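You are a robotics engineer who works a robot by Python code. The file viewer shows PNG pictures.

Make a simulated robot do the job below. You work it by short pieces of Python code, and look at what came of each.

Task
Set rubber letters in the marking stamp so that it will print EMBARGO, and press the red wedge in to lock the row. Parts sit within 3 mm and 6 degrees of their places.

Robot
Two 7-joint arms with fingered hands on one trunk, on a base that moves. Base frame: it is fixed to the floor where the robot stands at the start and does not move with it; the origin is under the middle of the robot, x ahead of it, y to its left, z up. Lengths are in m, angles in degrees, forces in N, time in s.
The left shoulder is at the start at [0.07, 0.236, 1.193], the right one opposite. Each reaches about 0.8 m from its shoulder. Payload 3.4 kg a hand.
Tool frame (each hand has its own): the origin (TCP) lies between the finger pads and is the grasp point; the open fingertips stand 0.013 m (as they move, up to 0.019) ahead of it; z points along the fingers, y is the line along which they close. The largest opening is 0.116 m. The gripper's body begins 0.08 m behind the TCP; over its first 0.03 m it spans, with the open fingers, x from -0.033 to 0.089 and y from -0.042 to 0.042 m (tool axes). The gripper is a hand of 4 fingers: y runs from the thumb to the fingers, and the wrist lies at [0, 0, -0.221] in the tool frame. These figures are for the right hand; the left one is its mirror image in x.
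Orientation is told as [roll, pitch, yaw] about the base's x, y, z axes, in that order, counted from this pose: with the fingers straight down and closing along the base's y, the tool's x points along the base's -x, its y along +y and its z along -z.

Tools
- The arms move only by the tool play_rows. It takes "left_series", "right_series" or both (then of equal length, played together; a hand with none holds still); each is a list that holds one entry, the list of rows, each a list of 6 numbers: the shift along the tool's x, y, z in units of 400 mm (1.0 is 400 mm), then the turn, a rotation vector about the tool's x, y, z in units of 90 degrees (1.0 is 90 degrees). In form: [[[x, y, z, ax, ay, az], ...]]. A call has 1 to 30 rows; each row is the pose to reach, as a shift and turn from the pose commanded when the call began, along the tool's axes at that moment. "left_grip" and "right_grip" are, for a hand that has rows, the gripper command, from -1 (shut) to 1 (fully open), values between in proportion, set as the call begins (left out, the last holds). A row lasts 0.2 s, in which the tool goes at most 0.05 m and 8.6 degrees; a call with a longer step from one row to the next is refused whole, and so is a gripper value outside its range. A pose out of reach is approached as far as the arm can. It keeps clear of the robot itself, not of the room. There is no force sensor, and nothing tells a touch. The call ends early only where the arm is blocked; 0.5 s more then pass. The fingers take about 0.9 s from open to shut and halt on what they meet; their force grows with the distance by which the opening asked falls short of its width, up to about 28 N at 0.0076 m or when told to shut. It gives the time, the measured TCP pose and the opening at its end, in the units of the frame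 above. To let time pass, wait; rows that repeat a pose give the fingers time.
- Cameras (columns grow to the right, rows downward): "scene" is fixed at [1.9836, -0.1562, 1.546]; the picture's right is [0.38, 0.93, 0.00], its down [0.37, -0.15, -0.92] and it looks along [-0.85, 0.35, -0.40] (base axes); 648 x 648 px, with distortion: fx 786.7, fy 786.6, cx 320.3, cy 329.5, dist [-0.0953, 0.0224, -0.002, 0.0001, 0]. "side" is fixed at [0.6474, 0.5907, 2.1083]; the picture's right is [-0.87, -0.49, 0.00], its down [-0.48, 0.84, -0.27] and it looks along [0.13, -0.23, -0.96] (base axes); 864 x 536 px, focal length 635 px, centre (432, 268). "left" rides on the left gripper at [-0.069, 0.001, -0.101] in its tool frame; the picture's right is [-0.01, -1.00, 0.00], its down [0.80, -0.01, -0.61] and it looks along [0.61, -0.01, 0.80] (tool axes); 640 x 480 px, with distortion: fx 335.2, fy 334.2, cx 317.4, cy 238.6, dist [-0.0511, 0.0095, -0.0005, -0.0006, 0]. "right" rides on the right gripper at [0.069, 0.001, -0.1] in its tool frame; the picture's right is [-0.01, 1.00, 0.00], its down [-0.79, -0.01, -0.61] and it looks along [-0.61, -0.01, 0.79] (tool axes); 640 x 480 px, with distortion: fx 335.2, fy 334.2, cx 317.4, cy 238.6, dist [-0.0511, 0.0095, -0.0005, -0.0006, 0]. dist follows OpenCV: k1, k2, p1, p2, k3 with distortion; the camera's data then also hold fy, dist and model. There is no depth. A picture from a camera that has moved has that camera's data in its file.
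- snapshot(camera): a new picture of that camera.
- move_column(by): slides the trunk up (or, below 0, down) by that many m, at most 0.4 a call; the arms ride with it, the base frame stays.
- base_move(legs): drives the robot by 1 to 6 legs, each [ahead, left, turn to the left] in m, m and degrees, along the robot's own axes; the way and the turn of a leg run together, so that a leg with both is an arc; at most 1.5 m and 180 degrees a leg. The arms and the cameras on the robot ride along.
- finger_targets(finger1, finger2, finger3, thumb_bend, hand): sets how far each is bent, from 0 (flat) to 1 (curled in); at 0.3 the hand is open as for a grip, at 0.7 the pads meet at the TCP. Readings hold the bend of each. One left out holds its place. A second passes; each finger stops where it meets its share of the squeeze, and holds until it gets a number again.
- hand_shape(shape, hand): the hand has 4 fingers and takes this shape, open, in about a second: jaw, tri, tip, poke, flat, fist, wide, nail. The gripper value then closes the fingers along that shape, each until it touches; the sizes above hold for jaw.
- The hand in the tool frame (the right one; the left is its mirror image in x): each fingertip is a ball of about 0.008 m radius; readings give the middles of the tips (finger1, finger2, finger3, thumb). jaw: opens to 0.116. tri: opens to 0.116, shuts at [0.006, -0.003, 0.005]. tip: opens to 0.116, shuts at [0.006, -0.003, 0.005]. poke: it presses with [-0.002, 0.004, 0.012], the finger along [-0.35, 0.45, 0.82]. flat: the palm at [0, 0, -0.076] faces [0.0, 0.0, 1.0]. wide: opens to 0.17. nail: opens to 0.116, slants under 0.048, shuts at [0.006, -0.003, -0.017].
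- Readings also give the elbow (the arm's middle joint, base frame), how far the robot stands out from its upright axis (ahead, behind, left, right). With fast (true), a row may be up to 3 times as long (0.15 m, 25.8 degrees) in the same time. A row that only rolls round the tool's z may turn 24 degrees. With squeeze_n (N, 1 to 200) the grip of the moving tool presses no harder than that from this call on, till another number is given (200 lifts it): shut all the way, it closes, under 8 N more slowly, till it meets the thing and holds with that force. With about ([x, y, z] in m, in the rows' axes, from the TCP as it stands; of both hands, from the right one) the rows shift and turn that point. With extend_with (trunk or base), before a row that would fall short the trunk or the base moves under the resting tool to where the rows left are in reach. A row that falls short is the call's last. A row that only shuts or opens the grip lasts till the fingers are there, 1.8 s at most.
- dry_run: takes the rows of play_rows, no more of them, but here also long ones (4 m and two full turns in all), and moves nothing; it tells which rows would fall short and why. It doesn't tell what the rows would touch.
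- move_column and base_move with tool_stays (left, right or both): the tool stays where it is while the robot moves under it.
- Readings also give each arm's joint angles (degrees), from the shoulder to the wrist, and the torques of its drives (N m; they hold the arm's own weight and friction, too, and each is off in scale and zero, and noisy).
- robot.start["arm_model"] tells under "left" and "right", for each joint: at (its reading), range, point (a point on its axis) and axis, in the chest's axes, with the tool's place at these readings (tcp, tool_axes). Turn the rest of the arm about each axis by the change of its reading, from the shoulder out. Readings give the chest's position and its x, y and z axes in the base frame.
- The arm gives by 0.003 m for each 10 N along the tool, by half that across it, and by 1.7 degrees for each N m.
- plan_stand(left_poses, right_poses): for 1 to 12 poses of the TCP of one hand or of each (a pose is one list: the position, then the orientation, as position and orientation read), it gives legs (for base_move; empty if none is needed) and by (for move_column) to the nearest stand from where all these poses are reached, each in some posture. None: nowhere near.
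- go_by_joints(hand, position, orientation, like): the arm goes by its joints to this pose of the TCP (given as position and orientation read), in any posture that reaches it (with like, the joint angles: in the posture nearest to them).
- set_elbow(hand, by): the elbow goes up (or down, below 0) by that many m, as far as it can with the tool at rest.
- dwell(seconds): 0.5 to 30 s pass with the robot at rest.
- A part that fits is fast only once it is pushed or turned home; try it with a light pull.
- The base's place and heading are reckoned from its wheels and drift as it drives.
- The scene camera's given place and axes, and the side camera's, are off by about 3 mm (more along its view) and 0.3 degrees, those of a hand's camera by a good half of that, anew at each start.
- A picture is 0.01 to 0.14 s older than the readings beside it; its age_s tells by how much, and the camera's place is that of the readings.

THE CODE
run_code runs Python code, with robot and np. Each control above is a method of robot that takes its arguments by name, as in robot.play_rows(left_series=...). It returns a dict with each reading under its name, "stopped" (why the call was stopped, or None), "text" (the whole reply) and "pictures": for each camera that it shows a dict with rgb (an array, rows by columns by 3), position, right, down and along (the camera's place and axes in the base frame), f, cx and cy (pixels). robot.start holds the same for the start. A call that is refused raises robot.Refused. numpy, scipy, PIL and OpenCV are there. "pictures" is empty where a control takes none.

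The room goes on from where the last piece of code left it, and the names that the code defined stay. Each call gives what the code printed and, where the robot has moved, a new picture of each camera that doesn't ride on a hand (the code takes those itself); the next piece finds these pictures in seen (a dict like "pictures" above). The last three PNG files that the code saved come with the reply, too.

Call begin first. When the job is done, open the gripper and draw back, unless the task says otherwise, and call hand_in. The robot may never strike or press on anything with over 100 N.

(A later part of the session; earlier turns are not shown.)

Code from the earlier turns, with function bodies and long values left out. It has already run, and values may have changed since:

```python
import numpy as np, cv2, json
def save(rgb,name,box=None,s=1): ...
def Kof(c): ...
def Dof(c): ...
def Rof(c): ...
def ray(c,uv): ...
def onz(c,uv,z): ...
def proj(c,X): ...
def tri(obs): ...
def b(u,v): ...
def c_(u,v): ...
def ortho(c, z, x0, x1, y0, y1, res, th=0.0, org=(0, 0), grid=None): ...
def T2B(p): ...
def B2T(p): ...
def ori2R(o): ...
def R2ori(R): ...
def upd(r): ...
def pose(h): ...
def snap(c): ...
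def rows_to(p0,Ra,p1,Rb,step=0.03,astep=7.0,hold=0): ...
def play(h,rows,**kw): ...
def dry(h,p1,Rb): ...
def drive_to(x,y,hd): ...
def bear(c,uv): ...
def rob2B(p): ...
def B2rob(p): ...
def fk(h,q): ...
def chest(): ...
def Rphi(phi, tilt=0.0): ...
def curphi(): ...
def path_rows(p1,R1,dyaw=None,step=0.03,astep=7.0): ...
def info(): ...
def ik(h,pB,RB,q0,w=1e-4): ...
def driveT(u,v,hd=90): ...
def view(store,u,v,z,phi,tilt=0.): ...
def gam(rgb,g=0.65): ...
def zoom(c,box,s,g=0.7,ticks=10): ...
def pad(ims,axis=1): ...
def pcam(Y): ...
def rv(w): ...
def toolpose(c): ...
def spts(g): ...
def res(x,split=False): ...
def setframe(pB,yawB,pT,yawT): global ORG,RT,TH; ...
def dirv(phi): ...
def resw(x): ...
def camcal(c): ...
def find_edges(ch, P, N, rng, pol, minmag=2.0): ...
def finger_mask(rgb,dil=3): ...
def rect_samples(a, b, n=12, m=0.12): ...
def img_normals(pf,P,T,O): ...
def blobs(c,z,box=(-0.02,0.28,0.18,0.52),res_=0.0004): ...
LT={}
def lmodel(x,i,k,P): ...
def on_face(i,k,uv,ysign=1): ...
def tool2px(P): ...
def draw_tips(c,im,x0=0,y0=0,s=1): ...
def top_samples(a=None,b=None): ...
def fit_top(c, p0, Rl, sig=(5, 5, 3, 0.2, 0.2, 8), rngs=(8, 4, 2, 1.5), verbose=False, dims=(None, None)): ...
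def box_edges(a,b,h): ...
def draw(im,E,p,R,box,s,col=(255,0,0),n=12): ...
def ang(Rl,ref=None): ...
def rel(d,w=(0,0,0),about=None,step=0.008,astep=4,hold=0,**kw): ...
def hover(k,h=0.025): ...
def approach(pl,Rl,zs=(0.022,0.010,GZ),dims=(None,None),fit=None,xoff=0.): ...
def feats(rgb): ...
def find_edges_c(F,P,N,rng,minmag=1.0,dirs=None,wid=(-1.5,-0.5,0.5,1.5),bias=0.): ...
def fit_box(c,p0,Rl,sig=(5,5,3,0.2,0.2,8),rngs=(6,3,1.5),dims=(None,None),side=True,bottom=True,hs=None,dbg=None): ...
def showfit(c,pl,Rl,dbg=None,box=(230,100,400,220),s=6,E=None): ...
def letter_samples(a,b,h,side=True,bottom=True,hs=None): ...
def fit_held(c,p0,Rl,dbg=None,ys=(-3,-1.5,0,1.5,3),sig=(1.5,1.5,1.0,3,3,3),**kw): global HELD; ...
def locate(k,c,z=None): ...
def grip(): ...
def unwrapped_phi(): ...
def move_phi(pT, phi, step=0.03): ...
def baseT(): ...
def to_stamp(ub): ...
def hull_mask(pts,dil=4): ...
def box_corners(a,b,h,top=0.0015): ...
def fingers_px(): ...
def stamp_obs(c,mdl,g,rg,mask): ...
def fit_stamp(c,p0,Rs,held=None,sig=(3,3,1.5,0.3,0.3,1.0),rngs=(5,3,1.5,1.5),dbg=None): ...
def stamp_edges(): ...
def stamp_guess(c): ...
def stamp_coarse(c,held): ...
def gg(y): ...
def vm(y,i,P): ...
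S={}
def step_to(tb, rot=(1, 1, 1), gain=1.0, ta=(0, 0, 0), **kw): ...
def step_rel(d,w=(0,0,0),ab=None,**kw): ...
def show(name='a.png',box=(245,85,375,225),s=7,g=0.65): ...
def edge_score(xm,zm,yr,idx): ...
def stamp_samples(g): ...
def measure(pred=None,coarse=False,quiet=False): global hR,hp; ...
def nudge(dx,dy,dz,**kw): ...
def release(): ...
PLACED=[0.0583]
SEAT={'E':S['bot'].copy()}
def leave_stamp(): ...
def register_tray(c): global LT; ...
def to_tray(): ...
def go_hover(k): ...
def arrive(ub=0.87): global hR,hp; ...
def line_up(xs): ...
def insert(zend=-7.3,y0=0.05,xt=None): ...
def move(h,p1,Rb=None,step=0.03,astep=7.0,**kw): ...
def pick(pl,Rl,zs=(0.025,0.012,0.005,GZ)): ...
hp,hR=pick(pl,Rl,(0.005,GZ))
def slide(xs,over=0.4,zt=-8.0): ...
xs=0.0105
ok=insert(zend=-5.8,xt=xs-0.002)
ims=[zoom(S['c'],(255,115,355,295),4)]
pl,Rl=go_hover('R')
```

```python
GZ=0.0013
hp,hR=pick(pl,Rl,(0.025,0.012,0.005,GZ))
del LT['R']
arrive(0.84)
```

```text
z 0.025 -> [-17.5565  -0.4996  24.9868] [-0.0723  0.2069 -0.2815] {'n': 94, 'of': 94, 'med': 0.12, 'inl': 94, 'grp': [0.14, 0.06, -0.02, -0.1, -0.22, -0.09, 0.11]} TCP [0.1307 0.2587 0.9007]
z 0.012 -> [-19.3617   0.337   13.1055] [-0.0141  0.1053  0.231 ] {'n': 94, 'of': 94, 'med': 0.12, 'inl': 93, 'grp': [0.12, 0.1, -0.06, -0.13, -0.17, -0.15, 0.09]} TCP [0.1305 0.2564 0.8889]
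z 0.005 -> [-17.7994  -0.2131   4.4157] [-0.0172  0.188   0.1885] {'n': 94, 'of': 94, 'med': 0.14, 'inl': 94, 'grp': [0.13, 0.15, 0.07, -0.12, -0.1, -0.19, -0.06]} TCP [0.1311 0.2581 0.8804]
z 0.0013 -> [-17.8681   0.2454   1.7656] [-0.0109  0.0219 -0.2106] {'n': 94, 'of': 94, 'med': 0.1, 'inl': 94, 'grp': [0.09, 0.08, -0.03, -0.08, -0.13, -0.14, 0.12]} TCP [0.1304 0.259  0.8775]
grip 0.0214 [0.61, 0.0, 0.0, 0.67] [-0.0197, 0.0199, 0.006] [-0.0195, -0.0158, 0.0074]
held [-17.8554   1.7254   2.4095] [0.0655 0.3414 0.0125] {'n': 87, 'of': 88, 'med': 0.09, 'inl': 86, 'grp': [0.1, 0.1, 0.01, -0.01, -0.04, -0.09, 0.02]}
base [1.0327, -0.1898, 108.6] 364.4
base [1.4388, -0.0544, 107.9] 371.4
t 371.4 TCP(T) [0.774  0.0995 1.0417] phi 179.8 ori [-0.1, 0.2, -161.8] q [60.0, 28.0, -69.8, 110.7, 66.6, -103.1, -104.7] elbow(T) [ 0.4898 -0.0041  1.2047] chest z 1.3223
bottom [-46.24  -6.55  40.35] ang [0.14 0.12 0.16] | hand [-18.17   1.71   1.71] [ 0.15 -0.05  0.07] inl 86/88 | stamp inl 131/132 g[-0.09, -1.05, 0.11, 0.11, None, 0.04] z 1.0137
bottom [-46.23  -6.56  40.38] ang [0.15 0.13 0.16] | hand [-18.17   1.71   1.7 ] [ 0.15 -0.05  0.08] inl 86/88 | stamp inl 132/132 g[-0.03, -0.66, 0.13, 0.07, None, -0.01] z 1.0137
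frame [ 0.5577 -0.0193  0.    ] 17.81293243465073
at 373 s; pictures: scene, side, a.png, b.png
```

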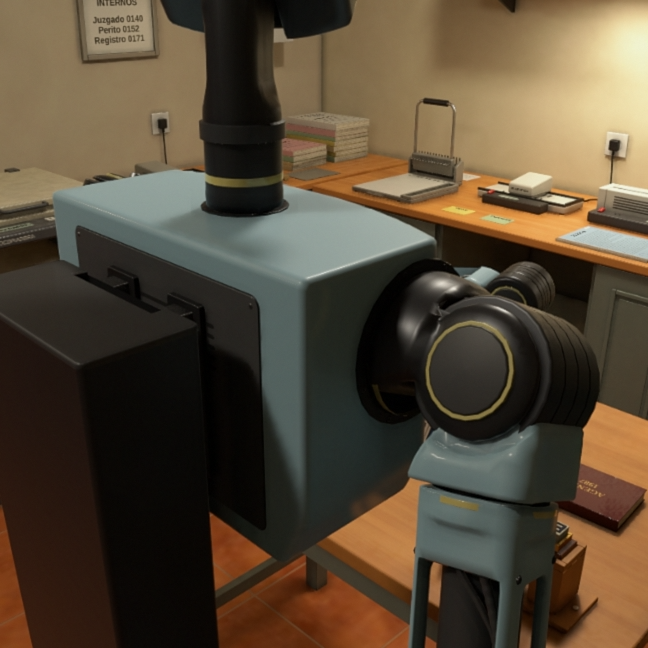

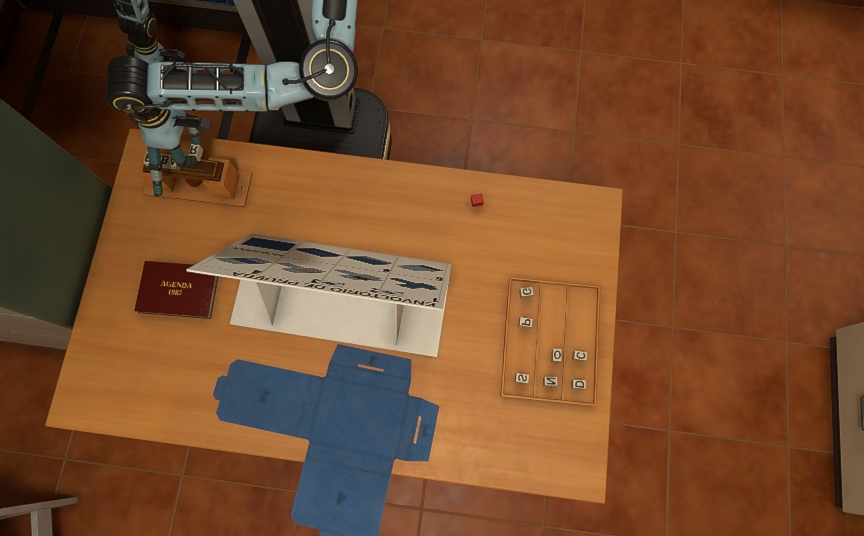

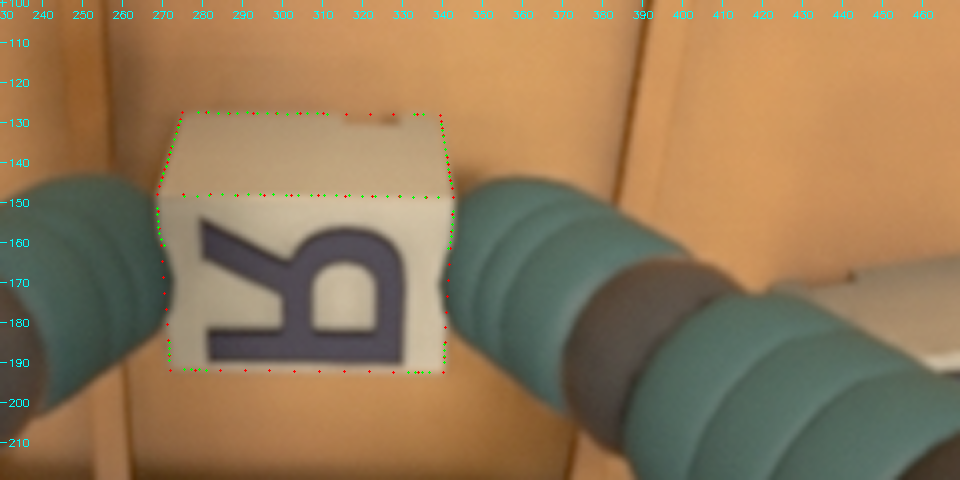

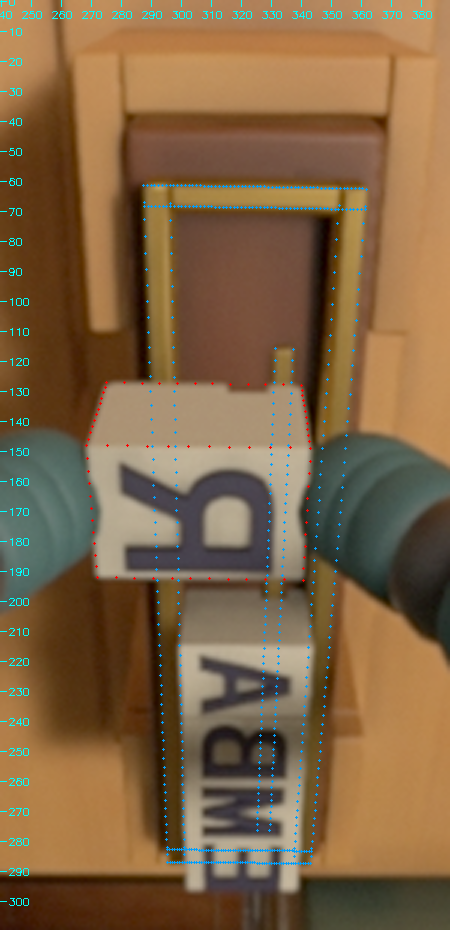

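```python
xs=-0.0046
line_up(xs)
ok=insert(zend=-7.0,xt=xs-0.002); print(ok)
if ok: slide(xs,over=-0.1,zt=-7.9)
show(box=(245,100,375,330),s=4)
```

```text
bottom [-11.57  -0.32  20.31] ang [-0.07  0.09  0.2 ] | hand [-18.1    1.71   1.89] [-0.22 -0.11  0.  ] inl 86/88 | stamp inl 127/130 g[-0.0, -0.25, None, None, None, -0.0] z 0.9930
bottom [-7.42 -0.11  8.3 ] ang [-0.1   0.09  0.09] | hand [-18.1    1.72   1.88] [-0.21 -0.1   0.07] inl 86/88 | stamp inl 128/129 g[0.04, 0.03, None, None, None, -0.03] z 0.9810
bottom [-7.4  -0.35  3.23] ang [0.25 0.06 0.24] | hand [-18.14   1.72   1.76] [ 0.08 -0.06 -0.04] inl 86/88 | stamp inl 127/127 g[0.36, 0.08, None, None, None, -0.07] z 0.9754
bottom [-6.5   0.46  1.29] ang [0.   0.02 0.19] | hand [-18.09   1.71   1.87] [-0.11 -0.05  0.  ] inl 86/88 | stamp inl 127/127 g[0.08, -0.06, None, None, None, -0.04] z 0.9748
bottom [-7.39  0.95  0.26] ang [ 0.01 -0.03  0.18] | hand [-18.1    1.71   1.86] [-0.12 -0.05  0.02] inl 84/88 | stamp inl 125/125 g[0.14, -0.27, None, None, None, -0.05] z 0.9721
bottom [-6.62  0.71 -1.37] ang [-0.03  0.5   0.14] | hand [-18.09   1.71   1.87] [-0.14 -0.04  0.03] inl 84/88 | stamp inl 123/127 g[None, 0.55, None, None, None, 0.2] z 0.9723
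bottom [-6.42  0.25 -1.97] ang [0.28 0.54 0.23] | hand [-18.06   1.72   1.94] [ 0.11 -0.06 -0.07] inl 86/88 | stamp inl 126/127 g[None, 0.43, None, None, None, 0.17] z 0.9716
bottom [-6.53  0.24 -4.07] ang [0.54 0.2  0.36] | hand [-18.05   1.72   1.96] [ 0.3  -0.04 -0.13] inl 85/88 | stamp inl 128/131 g[0.78, 0.23, None, None, None, -0.01] z 0.9691
bottom [-6.9   0.33 -5.41] ang [0.32 0.06 0.32] | hand [-17.98   1.72   2.13] [ 0.2  -0.05 -0.1 ] inl 84/88 | stamp inl 129/129 g[0.37, 0.04, None, None, None, -0.05] z 0.9687
bottom [-7.    0.58 -6.36] ang [0.37 0.02 0.35] | hand [-18.04   1.8    1.99] [ 0.27 -0.04 -0.14] inl 86/88 | stamp inl 131/133 g[0.49, 0.06, None, None, None, -0.04] z 0.9666
bottom [-6.29  0.52 -7.34] ang [0.4  0.07 0.36] | hand [-18.03   1.79   2.01] [ 0.27 -0.06 -0.16] inl 85/88 | stamp inl 129/131 g[0.33, 0.07, None, None, None, -0.03] z 0.9660
True
bottom [-5.08 -0.01 -8.18] ang [0.2  0.05 0.3 ] | hand [-18.     1.77   2.07] [ 0.09 -0.02 -0.1 ] inl 81/88 | stamp inl 133/134 g[0.4, 0.07, None, None, None, -0.06] z 0.9651
bottom [-4.84 -0.15 -8.14] ang [ 0.05 -0.03  0.29] | hand [-18.08   1.76   1.85] [-0.09  0.05 -0.08] inl 76/88 | stamp inl 130/131 g[0.42, 0.04, None, None, None, -0.05] z 0.9650
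bottom [-4.87 -0.15 -8.06] ang [-0.02 -0.05  0.24] | hand [-18.1    1.76   1.8 ] [-0.16  0.07 -0.04] inl 78/88 | stamp inl 132/132 g[0.41, 0.02, None, None, None, -0.05] z 0.9650
bottom [-4.83  0.04 -8.21] ang [0.27 0.03 0.27] | hand [-18.05   1.78   1.95] [ 0.14 -0.   -0.06] inl 78/88 | stamp inl 133/133 g[0.25, 0.03, None, None, None, -0.06] z 0.9652
bottom [-4.52  0.44 -7.74] ang [0.47 0.03 0.38] | hand [-18.1    1.8    1.82] [ 0.33 -0.02 -0.17] inl 78/88 | stamp inl 131/132 g[0.24, 0.02, None, None, None, -0.03] z 0.9656
at slot -4.5246262530165495 0.03379014481394389
at 384 s; pictures: scene, side, a.png
```

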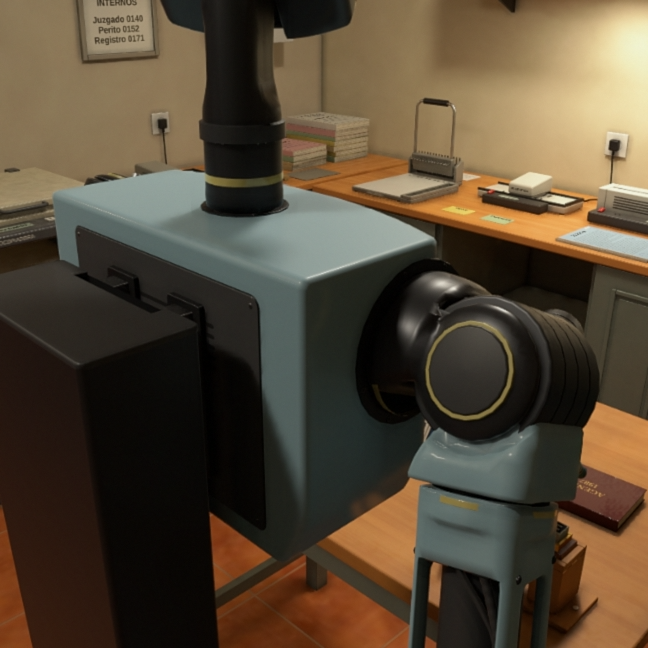

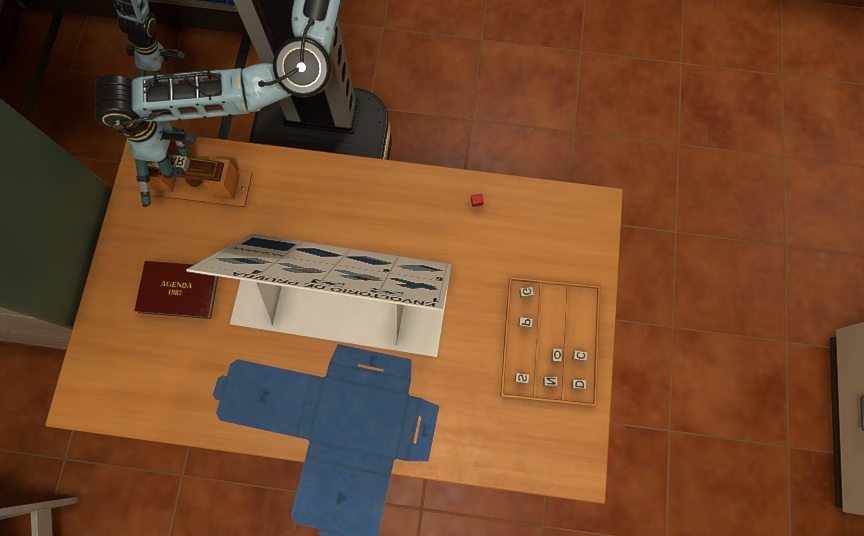

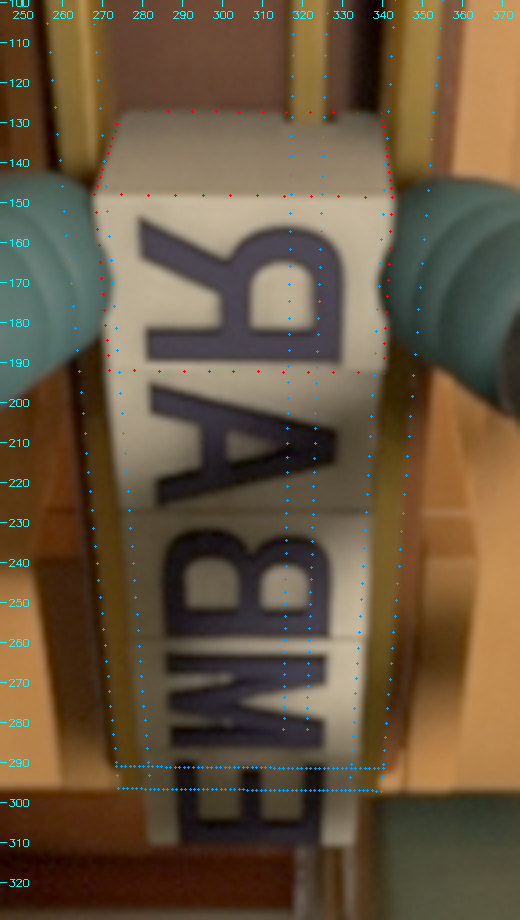

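```python
release(); SEAT['R']=S['bot'].copy(); PLACED.append(float(S['bot'][0]))
show('a.png',box=(245,100,375,330),s=4)
leave_stamp(); c=to_tray()
pl,Rl=go_hover('G')
```

```text
open 0.0325
bottom [-4.85  0.6  -8.15] ang [ 0.82 -0.24  0.63] | hand [-18.52   1.71   2.23] [ 0.66  0.23 -0.42] inl 85/88 | stamp inl 144/145 g[0.35, 0.01, None, None, None, -0.06] z 0.9656
base [1.0245, -0.1839, 107.7] 393.2
base [0.9916, -0.0671, 107.9] 398.3
tray: matched ['G', 'P', 'C', 'O', 'D', 'N', 'S'] of 7 shift [-0.0053 -0.0068] turn 0.27 max res 0.0004
frame [ 0.5566 -0.0275  0.    ] 18.082731284667954
t 402.3 TCP(T) [0.1861 0.2794 0.921 ] phi -76.0 ori [0.1, -0.2, -57.9] q [39.8, 45.5, -58.3, 99.1, 56.5, -87.5, -31.2] elbow(T) [-0.0101  0.048   1.173 ] chest z 1.3231
[-20.171   -0.7344  45.208 ] [0.1894 0.3971 0.3578] {'n': 91, 'of': 94, 'med': 0.1, 'inl': 77, 'grp': [0.2, 0.07, -0.1, -0.17, -0.17, 0.01, -0.03]}
at 402 s; pictures: scene, side, a.png, b.png
```

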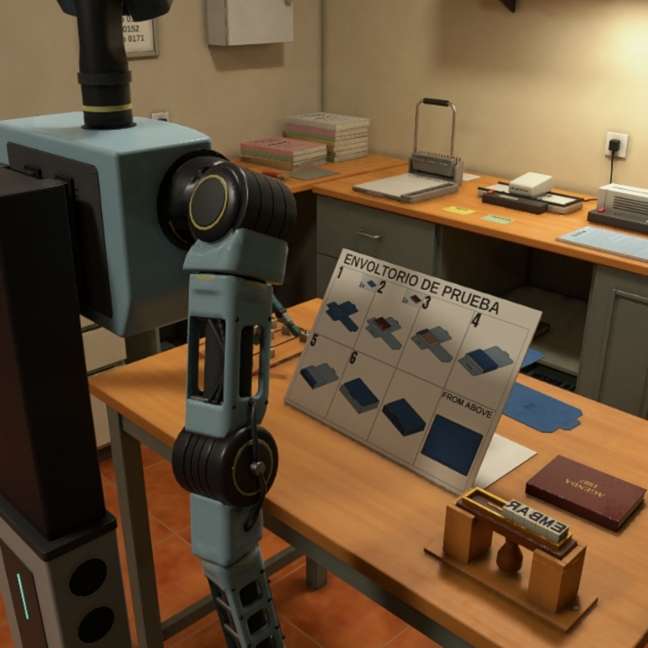

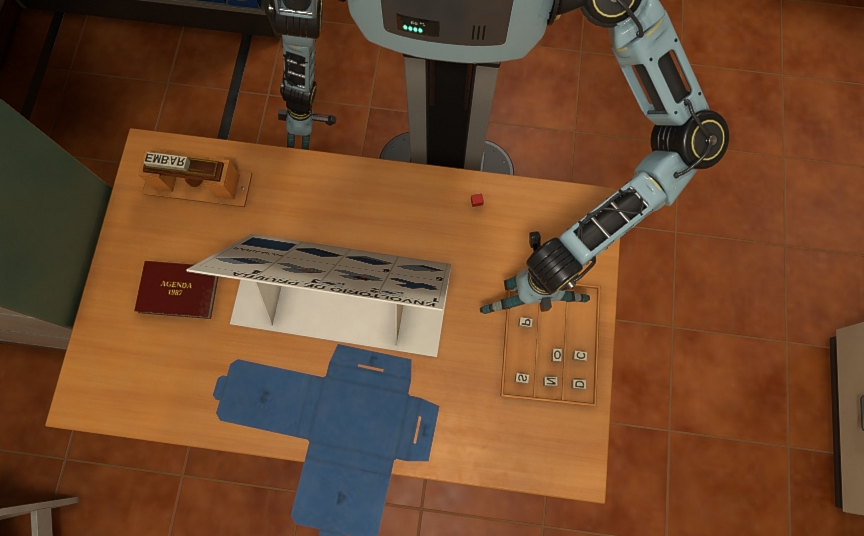

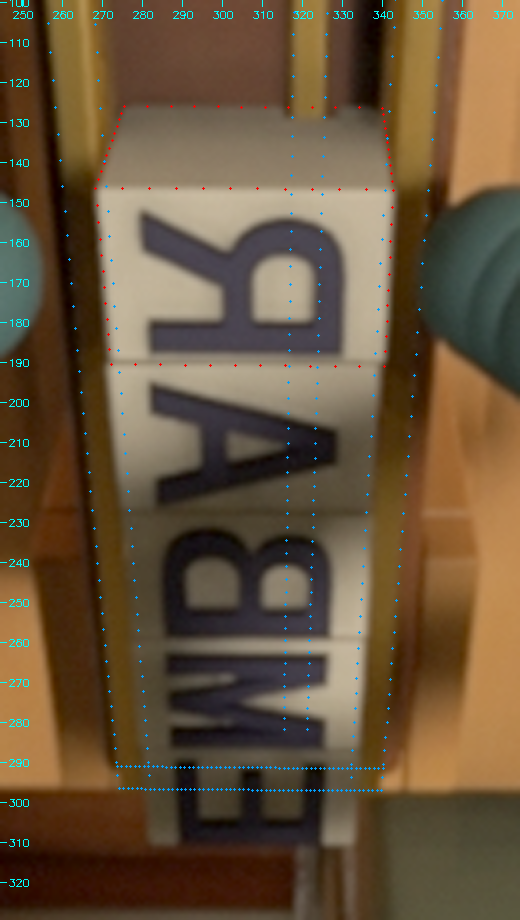

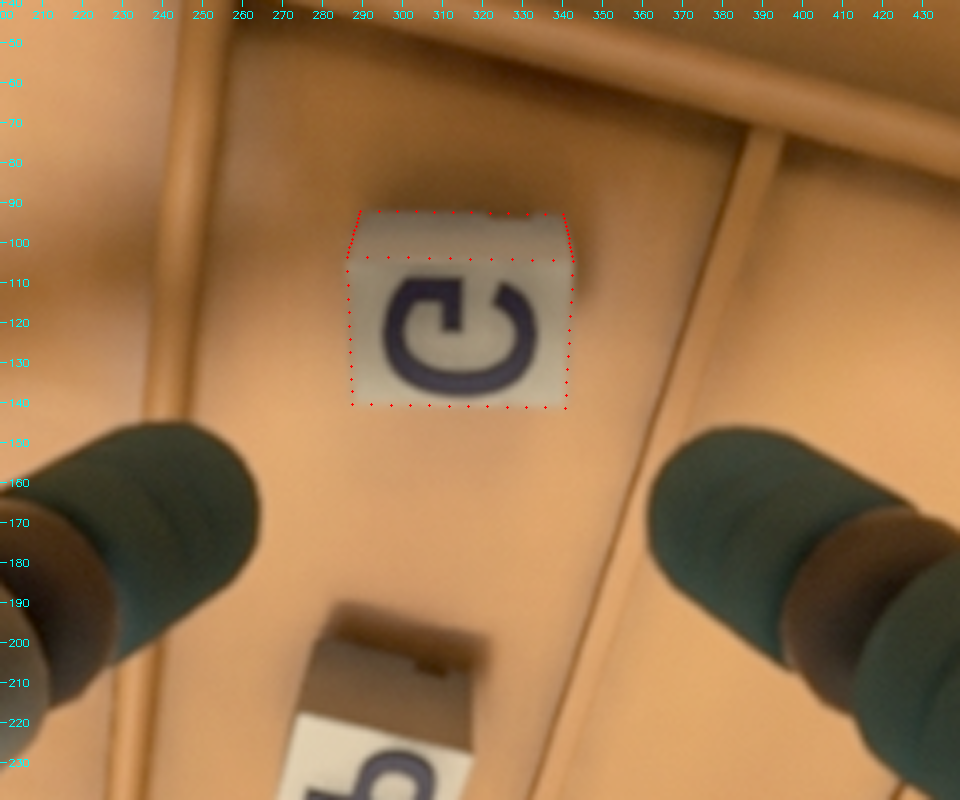

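```python
hp,hR=pick(pl,Rl,(0.025,0.012,0.005,GZ))
del LT['G']
arrive(0.83)
```

```text
z 0.025 -> [-18.644   -1.4416  25.2517] [ 0.2107  0.4495 -0.2591] {'n': 83, 'of': 94, 'med': 0.1, 'inl': 77, 'grp': [0.14, 0.05, -0.63, -0.16, -0.15, 0.02, -0.01]} TCP [0.1858 0.279  0.9018]
z 0.012 -> [-18.9834   1.4215  10.9042] [ 0.2416  0.5067 -0.2686] {'n': 79, 'of': 94, 'med': 0.09, 'inl': 79, 'grp': [0.22, 0.06, 0.08, -0.04, -0.3, -0.11, -0.01]} TCP [0.1836 0.2778 0.8868]
z 0.005 -> [-18.8088  -0.1155   5.9373] [0.2582 0.6474 0.3813] {'n': 88, 'of': 94, 'med': 0.11, 'inl': 85, 'grp': [0.15, 0.08, 0.15, -0.03, -0.23, -0.06, -0.05]} TCP [0.1846 0.2779 0.8824]
z 0.0013 -> [-18.2523  -1.0007   0.8728] [0.2774 0.6405 0.131 ] {'n': 86, 'of': 94, 'med': 0.12, 'inl': 82, 'grp': [0.15, 0.03, 0.19, -0.0, -0.23, -0.13, 0.05]} TCP [0.1846 0.2784 0.8765]
grip 0.0214 [0.61, 0.0, 0.0, 0.66] [-0.0186, 0.0201, 0.0053] [-0.0198, -0.0156, 0.005]
held [-18.2753   1.3903   1.1934] [0.4235 0.8018 0.1225] {'n': 67, 'of': 88, 'med': 0.09, 'inl': 67, 'grp': [0.19, 0.1, -0.12, -0.07, -0.18, -0.08, -0.0]}
base [1.0287, -0.1851, 107.7] 413.5
base [1.4282, -0.0627, 107.9] 420.1
t 420.1 TCP(T) [0.7625 0.0991 1.0409] phi 179.9 ori [-0.2, -0.2, -162.0] q [59.2, 29.1, -68.9, 111.0, 66.0, -103.3, -105.7] elbow(T) [ 0.4782 -0.0073  1.2038] chest z 1.3233
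bottom [-43.73  -1.79  41.55] ang [0.32 0.42 0.31] | hand [-18.26   1.38   0.67] [ 0.15 -0.01  0.09] inl 87/88 | stamp inl 134/135 g[0.13, 0.03, 0.16, 0.12, None, 0.08] z 1.0138
bottom [-43.74  -1.79  41.61] ang [0.29 0.43 0.32] | hand [-18.26   1.38   0.67] [ 0.12 -0.02  0.1 ] inl 87/88 | stamp inl 134/134 g[0.08, 0.05, 0.15, 0.13, None, 0.1] z 1.0138
frame [ 0.556  -0.0172  0.    ] 17.513317535112638
at 422 s; pictures: scene, side, a.png, b.png
```

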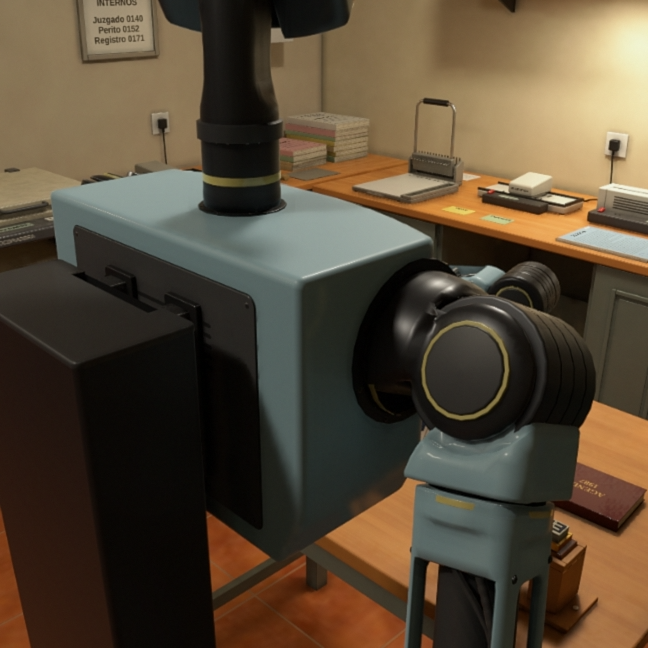

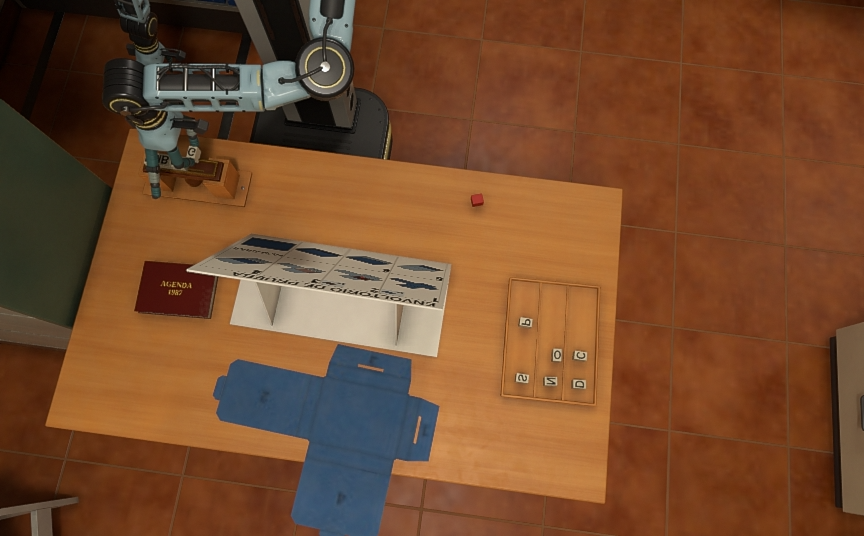

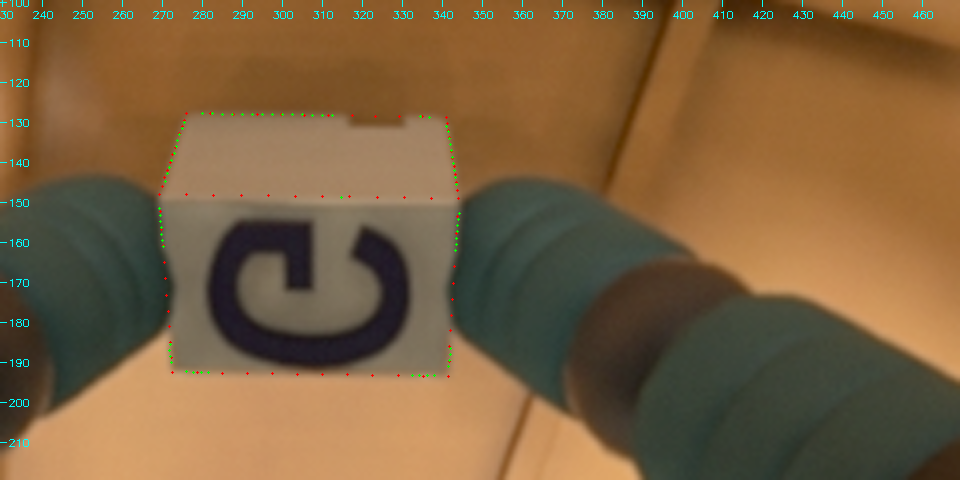

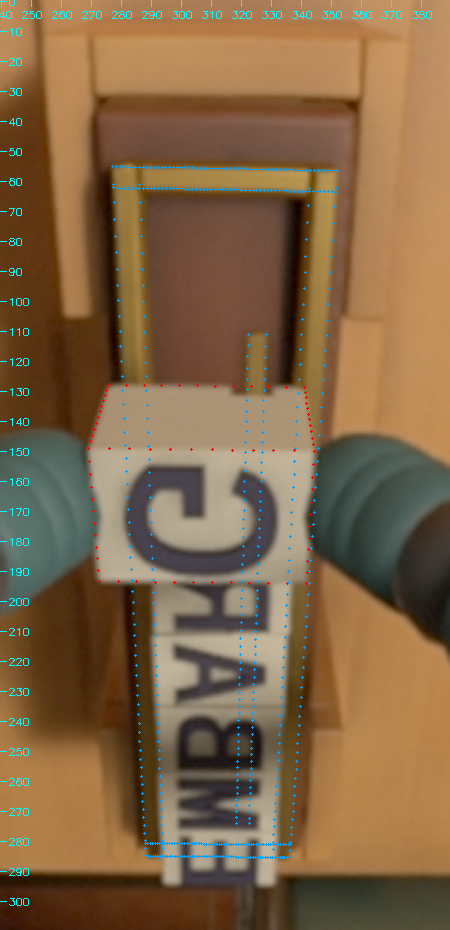

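```python
xs=-0.0205
line_up(xs)
ok=insert(zend=-6.3,xt=xs-0.002); print(ok)
if ok: slide(xs,over=-0.1,zt=-7.3)
show(box=(245,20,375,340),s=3)
```

```text
bottom [-26.66  -0.02  21.01] ang [-0.15  0.03  0.29] | hand [-18.22   1.38   0.79] [-0.08 -0.1   0.09] inl 88/88 | stamp inl 143/143 g[-0.31, None, -0.04, -0.21, None, -0.2] z 0.9942
bottom [-22.85  -0.54   9.14] ang [-0.1  -0.01 -0.19] | hand [-18.23   1.38   0.76] [-0.02 -0.07  0.04] inl 88/88 | stamp inl 143/143 g[None, -0.02, None, -0.16, None, -0.31] z 0.9817
bottom [-23.23  -0.31   2.42] ang [ 0.26 -0.11 -0.09] | hand [-18.26   1.38   0.7 ] [ 0.29  0.04 -0.05] inl 88/88 | stamp inl 141/141 g[None, 0.03, None, -0.12, None, -0.18] z 0.9752
bottom [-23.11  -0.1    0.85] ang [ 0.24 -0.13 -0.12] | hand [-18.23   1.38   0.76] [ 0.24 -0.01 -0.01] inl 88/88 | stamp inl 140/140 g[None, 0.0, None, -0.11, None, -0.31] z 0.9723
bottom [-23.26  -0.19  -0.66] ang [ 0.36 -0.21 -0.07] | hand [-18.24   1.38   0.74] [ 0.46  0.05 -0.07] inl 88/88 | stamp inl 140/141 g[-0.41, 0.02, None, -0.2, None, -0.49] z 0.9715
bottom [-22.89   0.26  -2.63] ang [ 0.12 -0.11 -0.13] | hand [-18.19   1.38   0.86] [ 0.32  0.04 -0.01] inl 88/88 | stamp inl 139/141 g[-0.96, -0.04, None, -0.15, None, -0.42] z 0.9702
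bottom [-22.63   0.46  -4.63] ang [ 0.03  0.03 -0.2 ] | hand [-18.15   1.41   0.9 ] [ 0.05 -0.15  0.07] inl 85/88 | stamp inl 142/146 g[-0.81, 0.01, None, -0.14, None, -0.4] z 0.9669
bottom [-22.11   0.23  -6.92] ang [ 0.71 -0.18 -0.1 ] | hand [-18.28   1.54   0.57] [ 0.8   0.08 -0.05] inl 82/88 | stamp inl 143/144 g[-0.93, -0.01, None, -0.16, None, -0.52] z 0.9658
True
bottom [-21.73   0.22  -6.88] ang [ 0.99 -0.24 -0.01] | hand [-18.31   1.54   0.46] [ 1.03  0.12 -0.13] inl 79/88 | stamp inl 142/144 g[0.37, 0.02, None, -0.13, None, -0.5] z 0.9658
bottom [-20.91   0.27  -6.48] ang [ 0.55 -0.3  -0.11] | hand [-18.26   1.54   0.59] [ 0.65  0.11 -0.03] inl 80/88 | stamp inl 128/129 g[None, -0.02, None, None, None, -0.01] z 0.9651
bottom [-20.47  -0.08  -6.69] ang [ 1.06 -0.09  0.04] | hand [-18.3    1.44   0.5 ] [ 1.1  -0.07 -0.18] inl 77/88 | stamp inl 129/129 g[None, -0.02, None, None, None, 0.01] z 0.9647
at slot -20.47480463517866 -0.15503034211397532
at 429 s; pictures: scene, side, a.png
```

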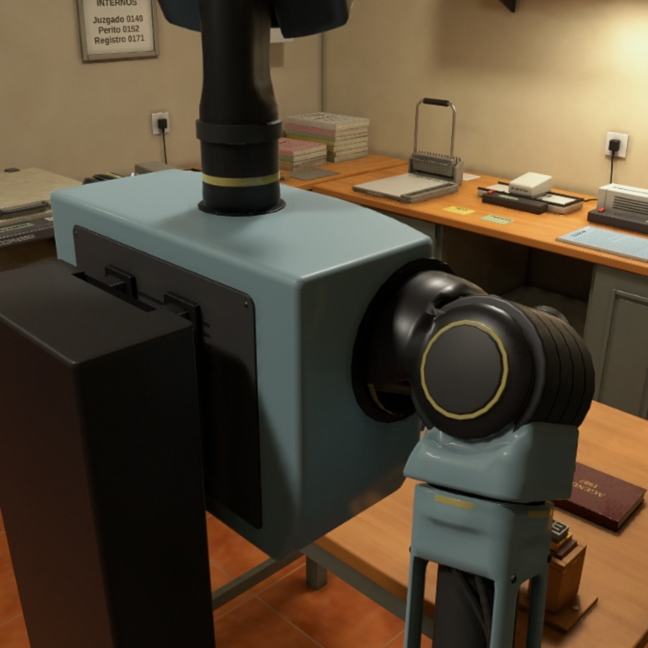

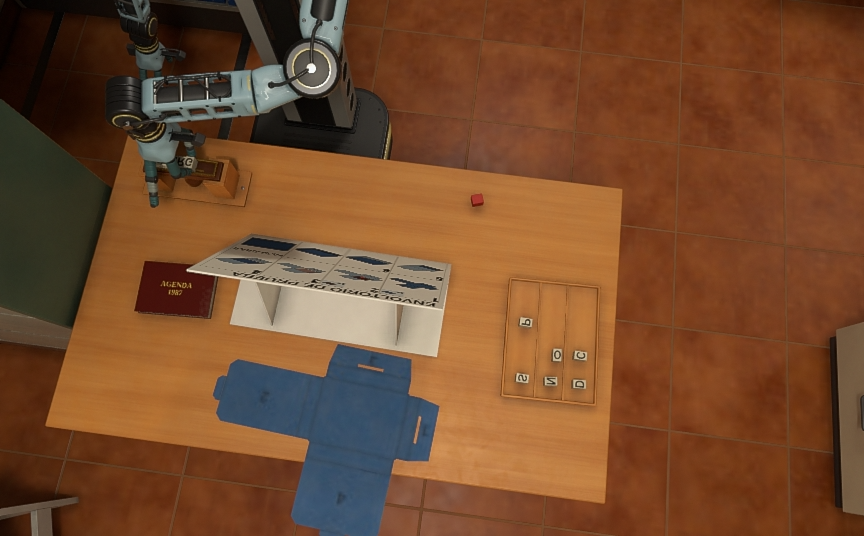

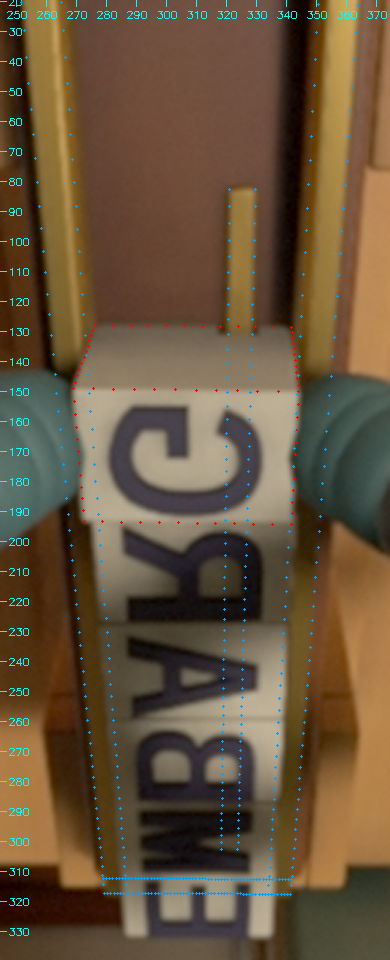

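```python
release(); measure(); SEAT['G']=S['bot'].copy(); PLACED.append(float(S['bot'][0]))
show('a.png',box=(245,70,375,340),s=4)
leave_stamp(); c=to_tray()
pl,Rl=go_hover('O')
```

```text
open 0.0324
bottom [-21.24  -0.35  -8.35] ang [-0.51  0.18  0.07] | hand [-19.13   0.93   1.94] [-0.49 -0.34 -0.35] inl 74/88 | stamp inl 143/144 g[None, -0.01, None, None, None, -0.0] z 0.9645
bottom [-21.2   -0.34  -8.46] ang [-0.44  0.18  0.06] | hand [-19.09   0.93   2.02] [-0.41 -0.34 -0.36] inl 74/88 | stamp inl 142/143 g[None, -0.03, None, None, None, -0.01] z 0.9645
base [1.036, -0.1747, 107.7] 437.9
base [0.9897, -0.0563, 107.4] 443.1
tray: matched ['P', 'C', 'O', 'D', 'N', 'S'] of 6 shift [-0.0047 -0.0081] turn 0.36 max res 0.0006
frame [ 0.5565 -0.0263  0.    ] 17.872005444944108
t 447.8 TCP(T) [0.1366 0.3801 0.9213] phi -177.8 ori [-0.2, -0.1, -159.9] q [56.0, 39.1, -68.0, 71.0, 65.6, -80.9, -148.5] elbow(T) [0.0156 0.1013 1.2035] chest z 1.3215
no blob for O (0.1826, 0.4304, 0.0, 0.0236, 0.016)
[-16.6657   1.344   45.5216] [ 0.0043  0.0314 -0.2418] {'n': 93, 'of': 94, 'med': 0.13, 'inl': 93, 'grp': [0.11, 0.09, -0.12, -0.34, -0.0, 0.06, 0.04]}
at 448 s; pictures: scene, side, a.png, b.png
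```

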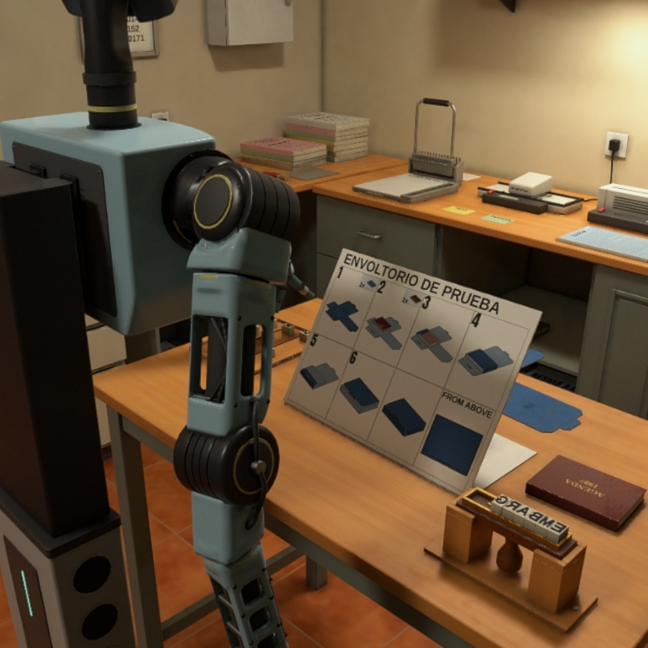

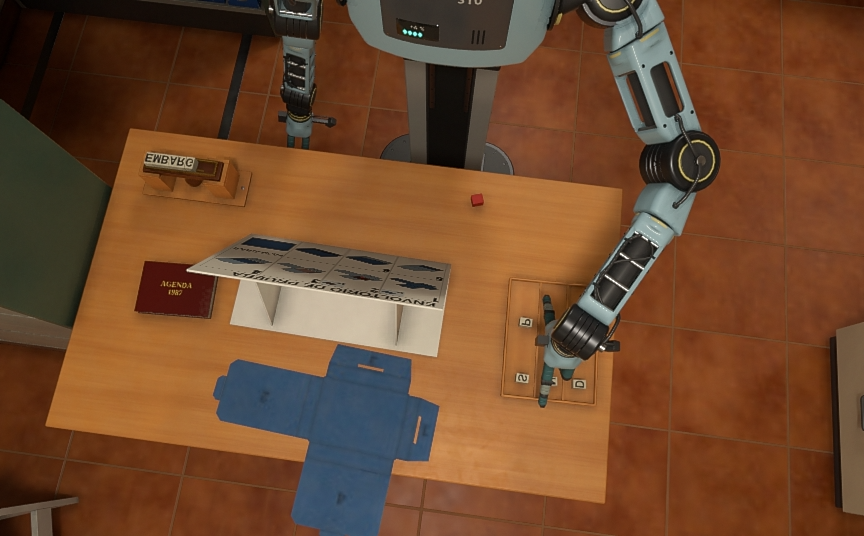

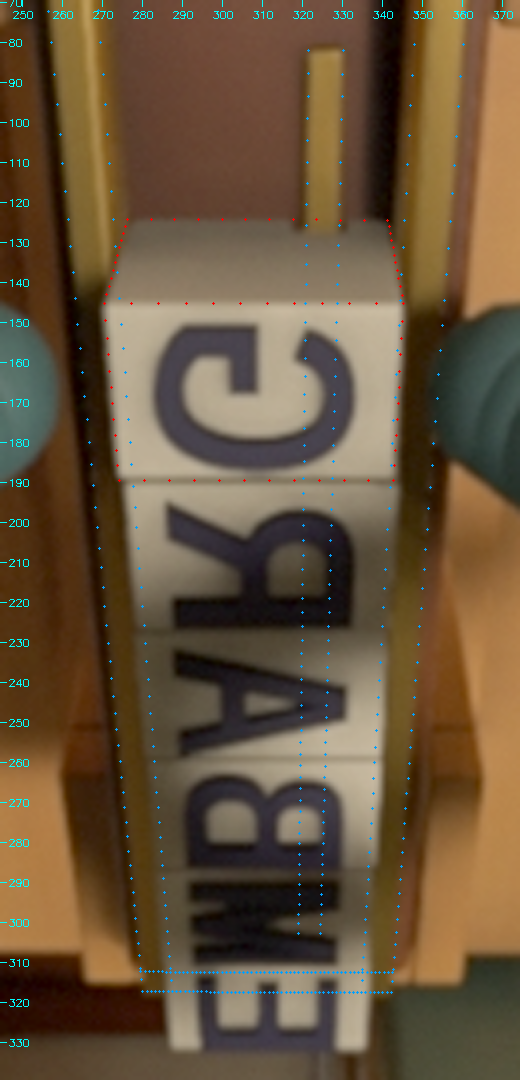

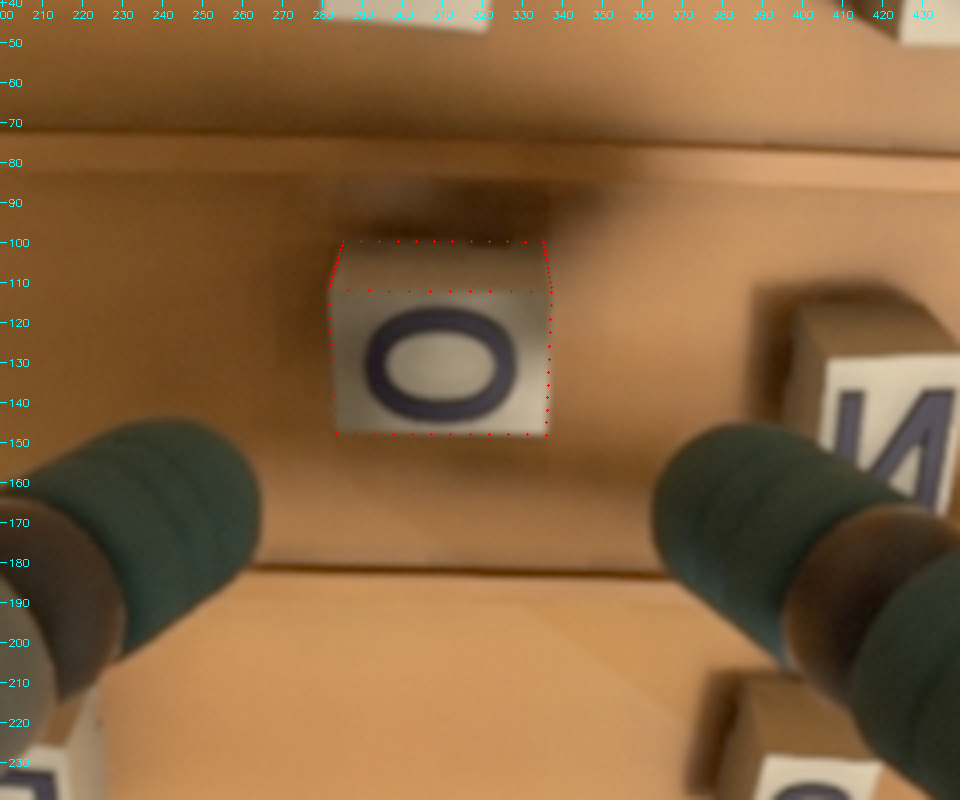

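```python
GZ=0.0015
hp,hR=pick(pl,Rl,(0.025,0.012,0.005,GZ))
del LT['O']
arrive(0.82)
```

```text
z 0.025 -> [-19.9015   0.2039  24.3586] [-0.0107  0.03    0.249 ] {'n': 76, 'of': 94, 'med': 0.11, 'inl': 68, 'grp': [0.17, 0.11, -0.23, -0.75, -0.06, -0.02, -0.04]} TCP [0.1401 0.3783 0.9015]
z 0.012 -> [-18.0169   0.4187  12.1066] [-0.0076  0.1484  0.2648] {'n': 72, 'of': 94, 'med': 0.15, 'inl': 71, 'grp': [0.17, 0.09, None, -0.16, -0.11, -0.03, -0.19]} TCP [0.139  0.3793 0.8892]
z 0.005 -> [-19.2467  -0.7144   5.8518] [ 0.0088  0.3384 -0.5713] {'n': 67, 'of': 94, 'med': 0.16, 'inl': 64, 'grp': [0.21, 0.14, None, -0.43, -0.02, 0.03, -0.33]} TCP [0.1388 0.3767 0.8832]
z 0.0015 -> [-18.7163   0.5184   1.363 ] [0.056  0.4467 0.1351] {'n': 66, 'of': 94, 'med': 0.1, 'inl': 65, 'grp': [0.11, -0.01, None, -0.13, -0.03, 0.1, -0.11]} TCP [0.1401 0.3784 0.8777]
grip 0.021 [0.61, 0.0, 0.0, 0.67] [-0.0188, 0.0208, 0.0056] [-0.0188, -0.0152, 0.0072]
held [-19.1562   2.3329   2.1207] [ 1.2275  0.6586 -0.0074] {'n': 65, 'of': 88, 'med': 0.1, 'inl': 64, 'grp': [-0.11, -0.05, None, -0.05, 0.04, 0.05, 0.0]}
base [1.0322, -0.1832, 107.6] 461.2
base [1.4315, -0.0643, 107.3] 467.7
t 467.7 TCP(T) [0.7656 0.1034 1.0417] phi -180.0 ori [-0.1, -0.1, -162.1] q [62.2, 28.0, -71.5, 108.7, 67.9, -101.5, -105.1] elbow(T) [ 0.4846 -0.0004  1.213 ] chest z 1.3223
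bottom [-45.23  -3.21  42.08] ang [1.08 0.02 0.42] | hand [-19.12   2.36   1.9 ] [1.05 0.06 0.13] inl 87/88 | stamp inl 137/137 g[0.09, 0.1, 0.06, 0.12, None, 0.05] z 1.0160
bottom [-45.26  -3.19  42.15] ang [1.09 0.04 0.45] | hand [-19.12   2.36   1.89] [1.08 0.05 0.1 ] inl 87/88 | stamp inl 135/135 g[0.02, 0.02, 0.07, 0.13, None, 0.0] z 1.0160
frame [ 0.5612 -0.0141  0.    ] 17.272164116934903
at 470 s; pictures: scene, side, a.png, b.png
```

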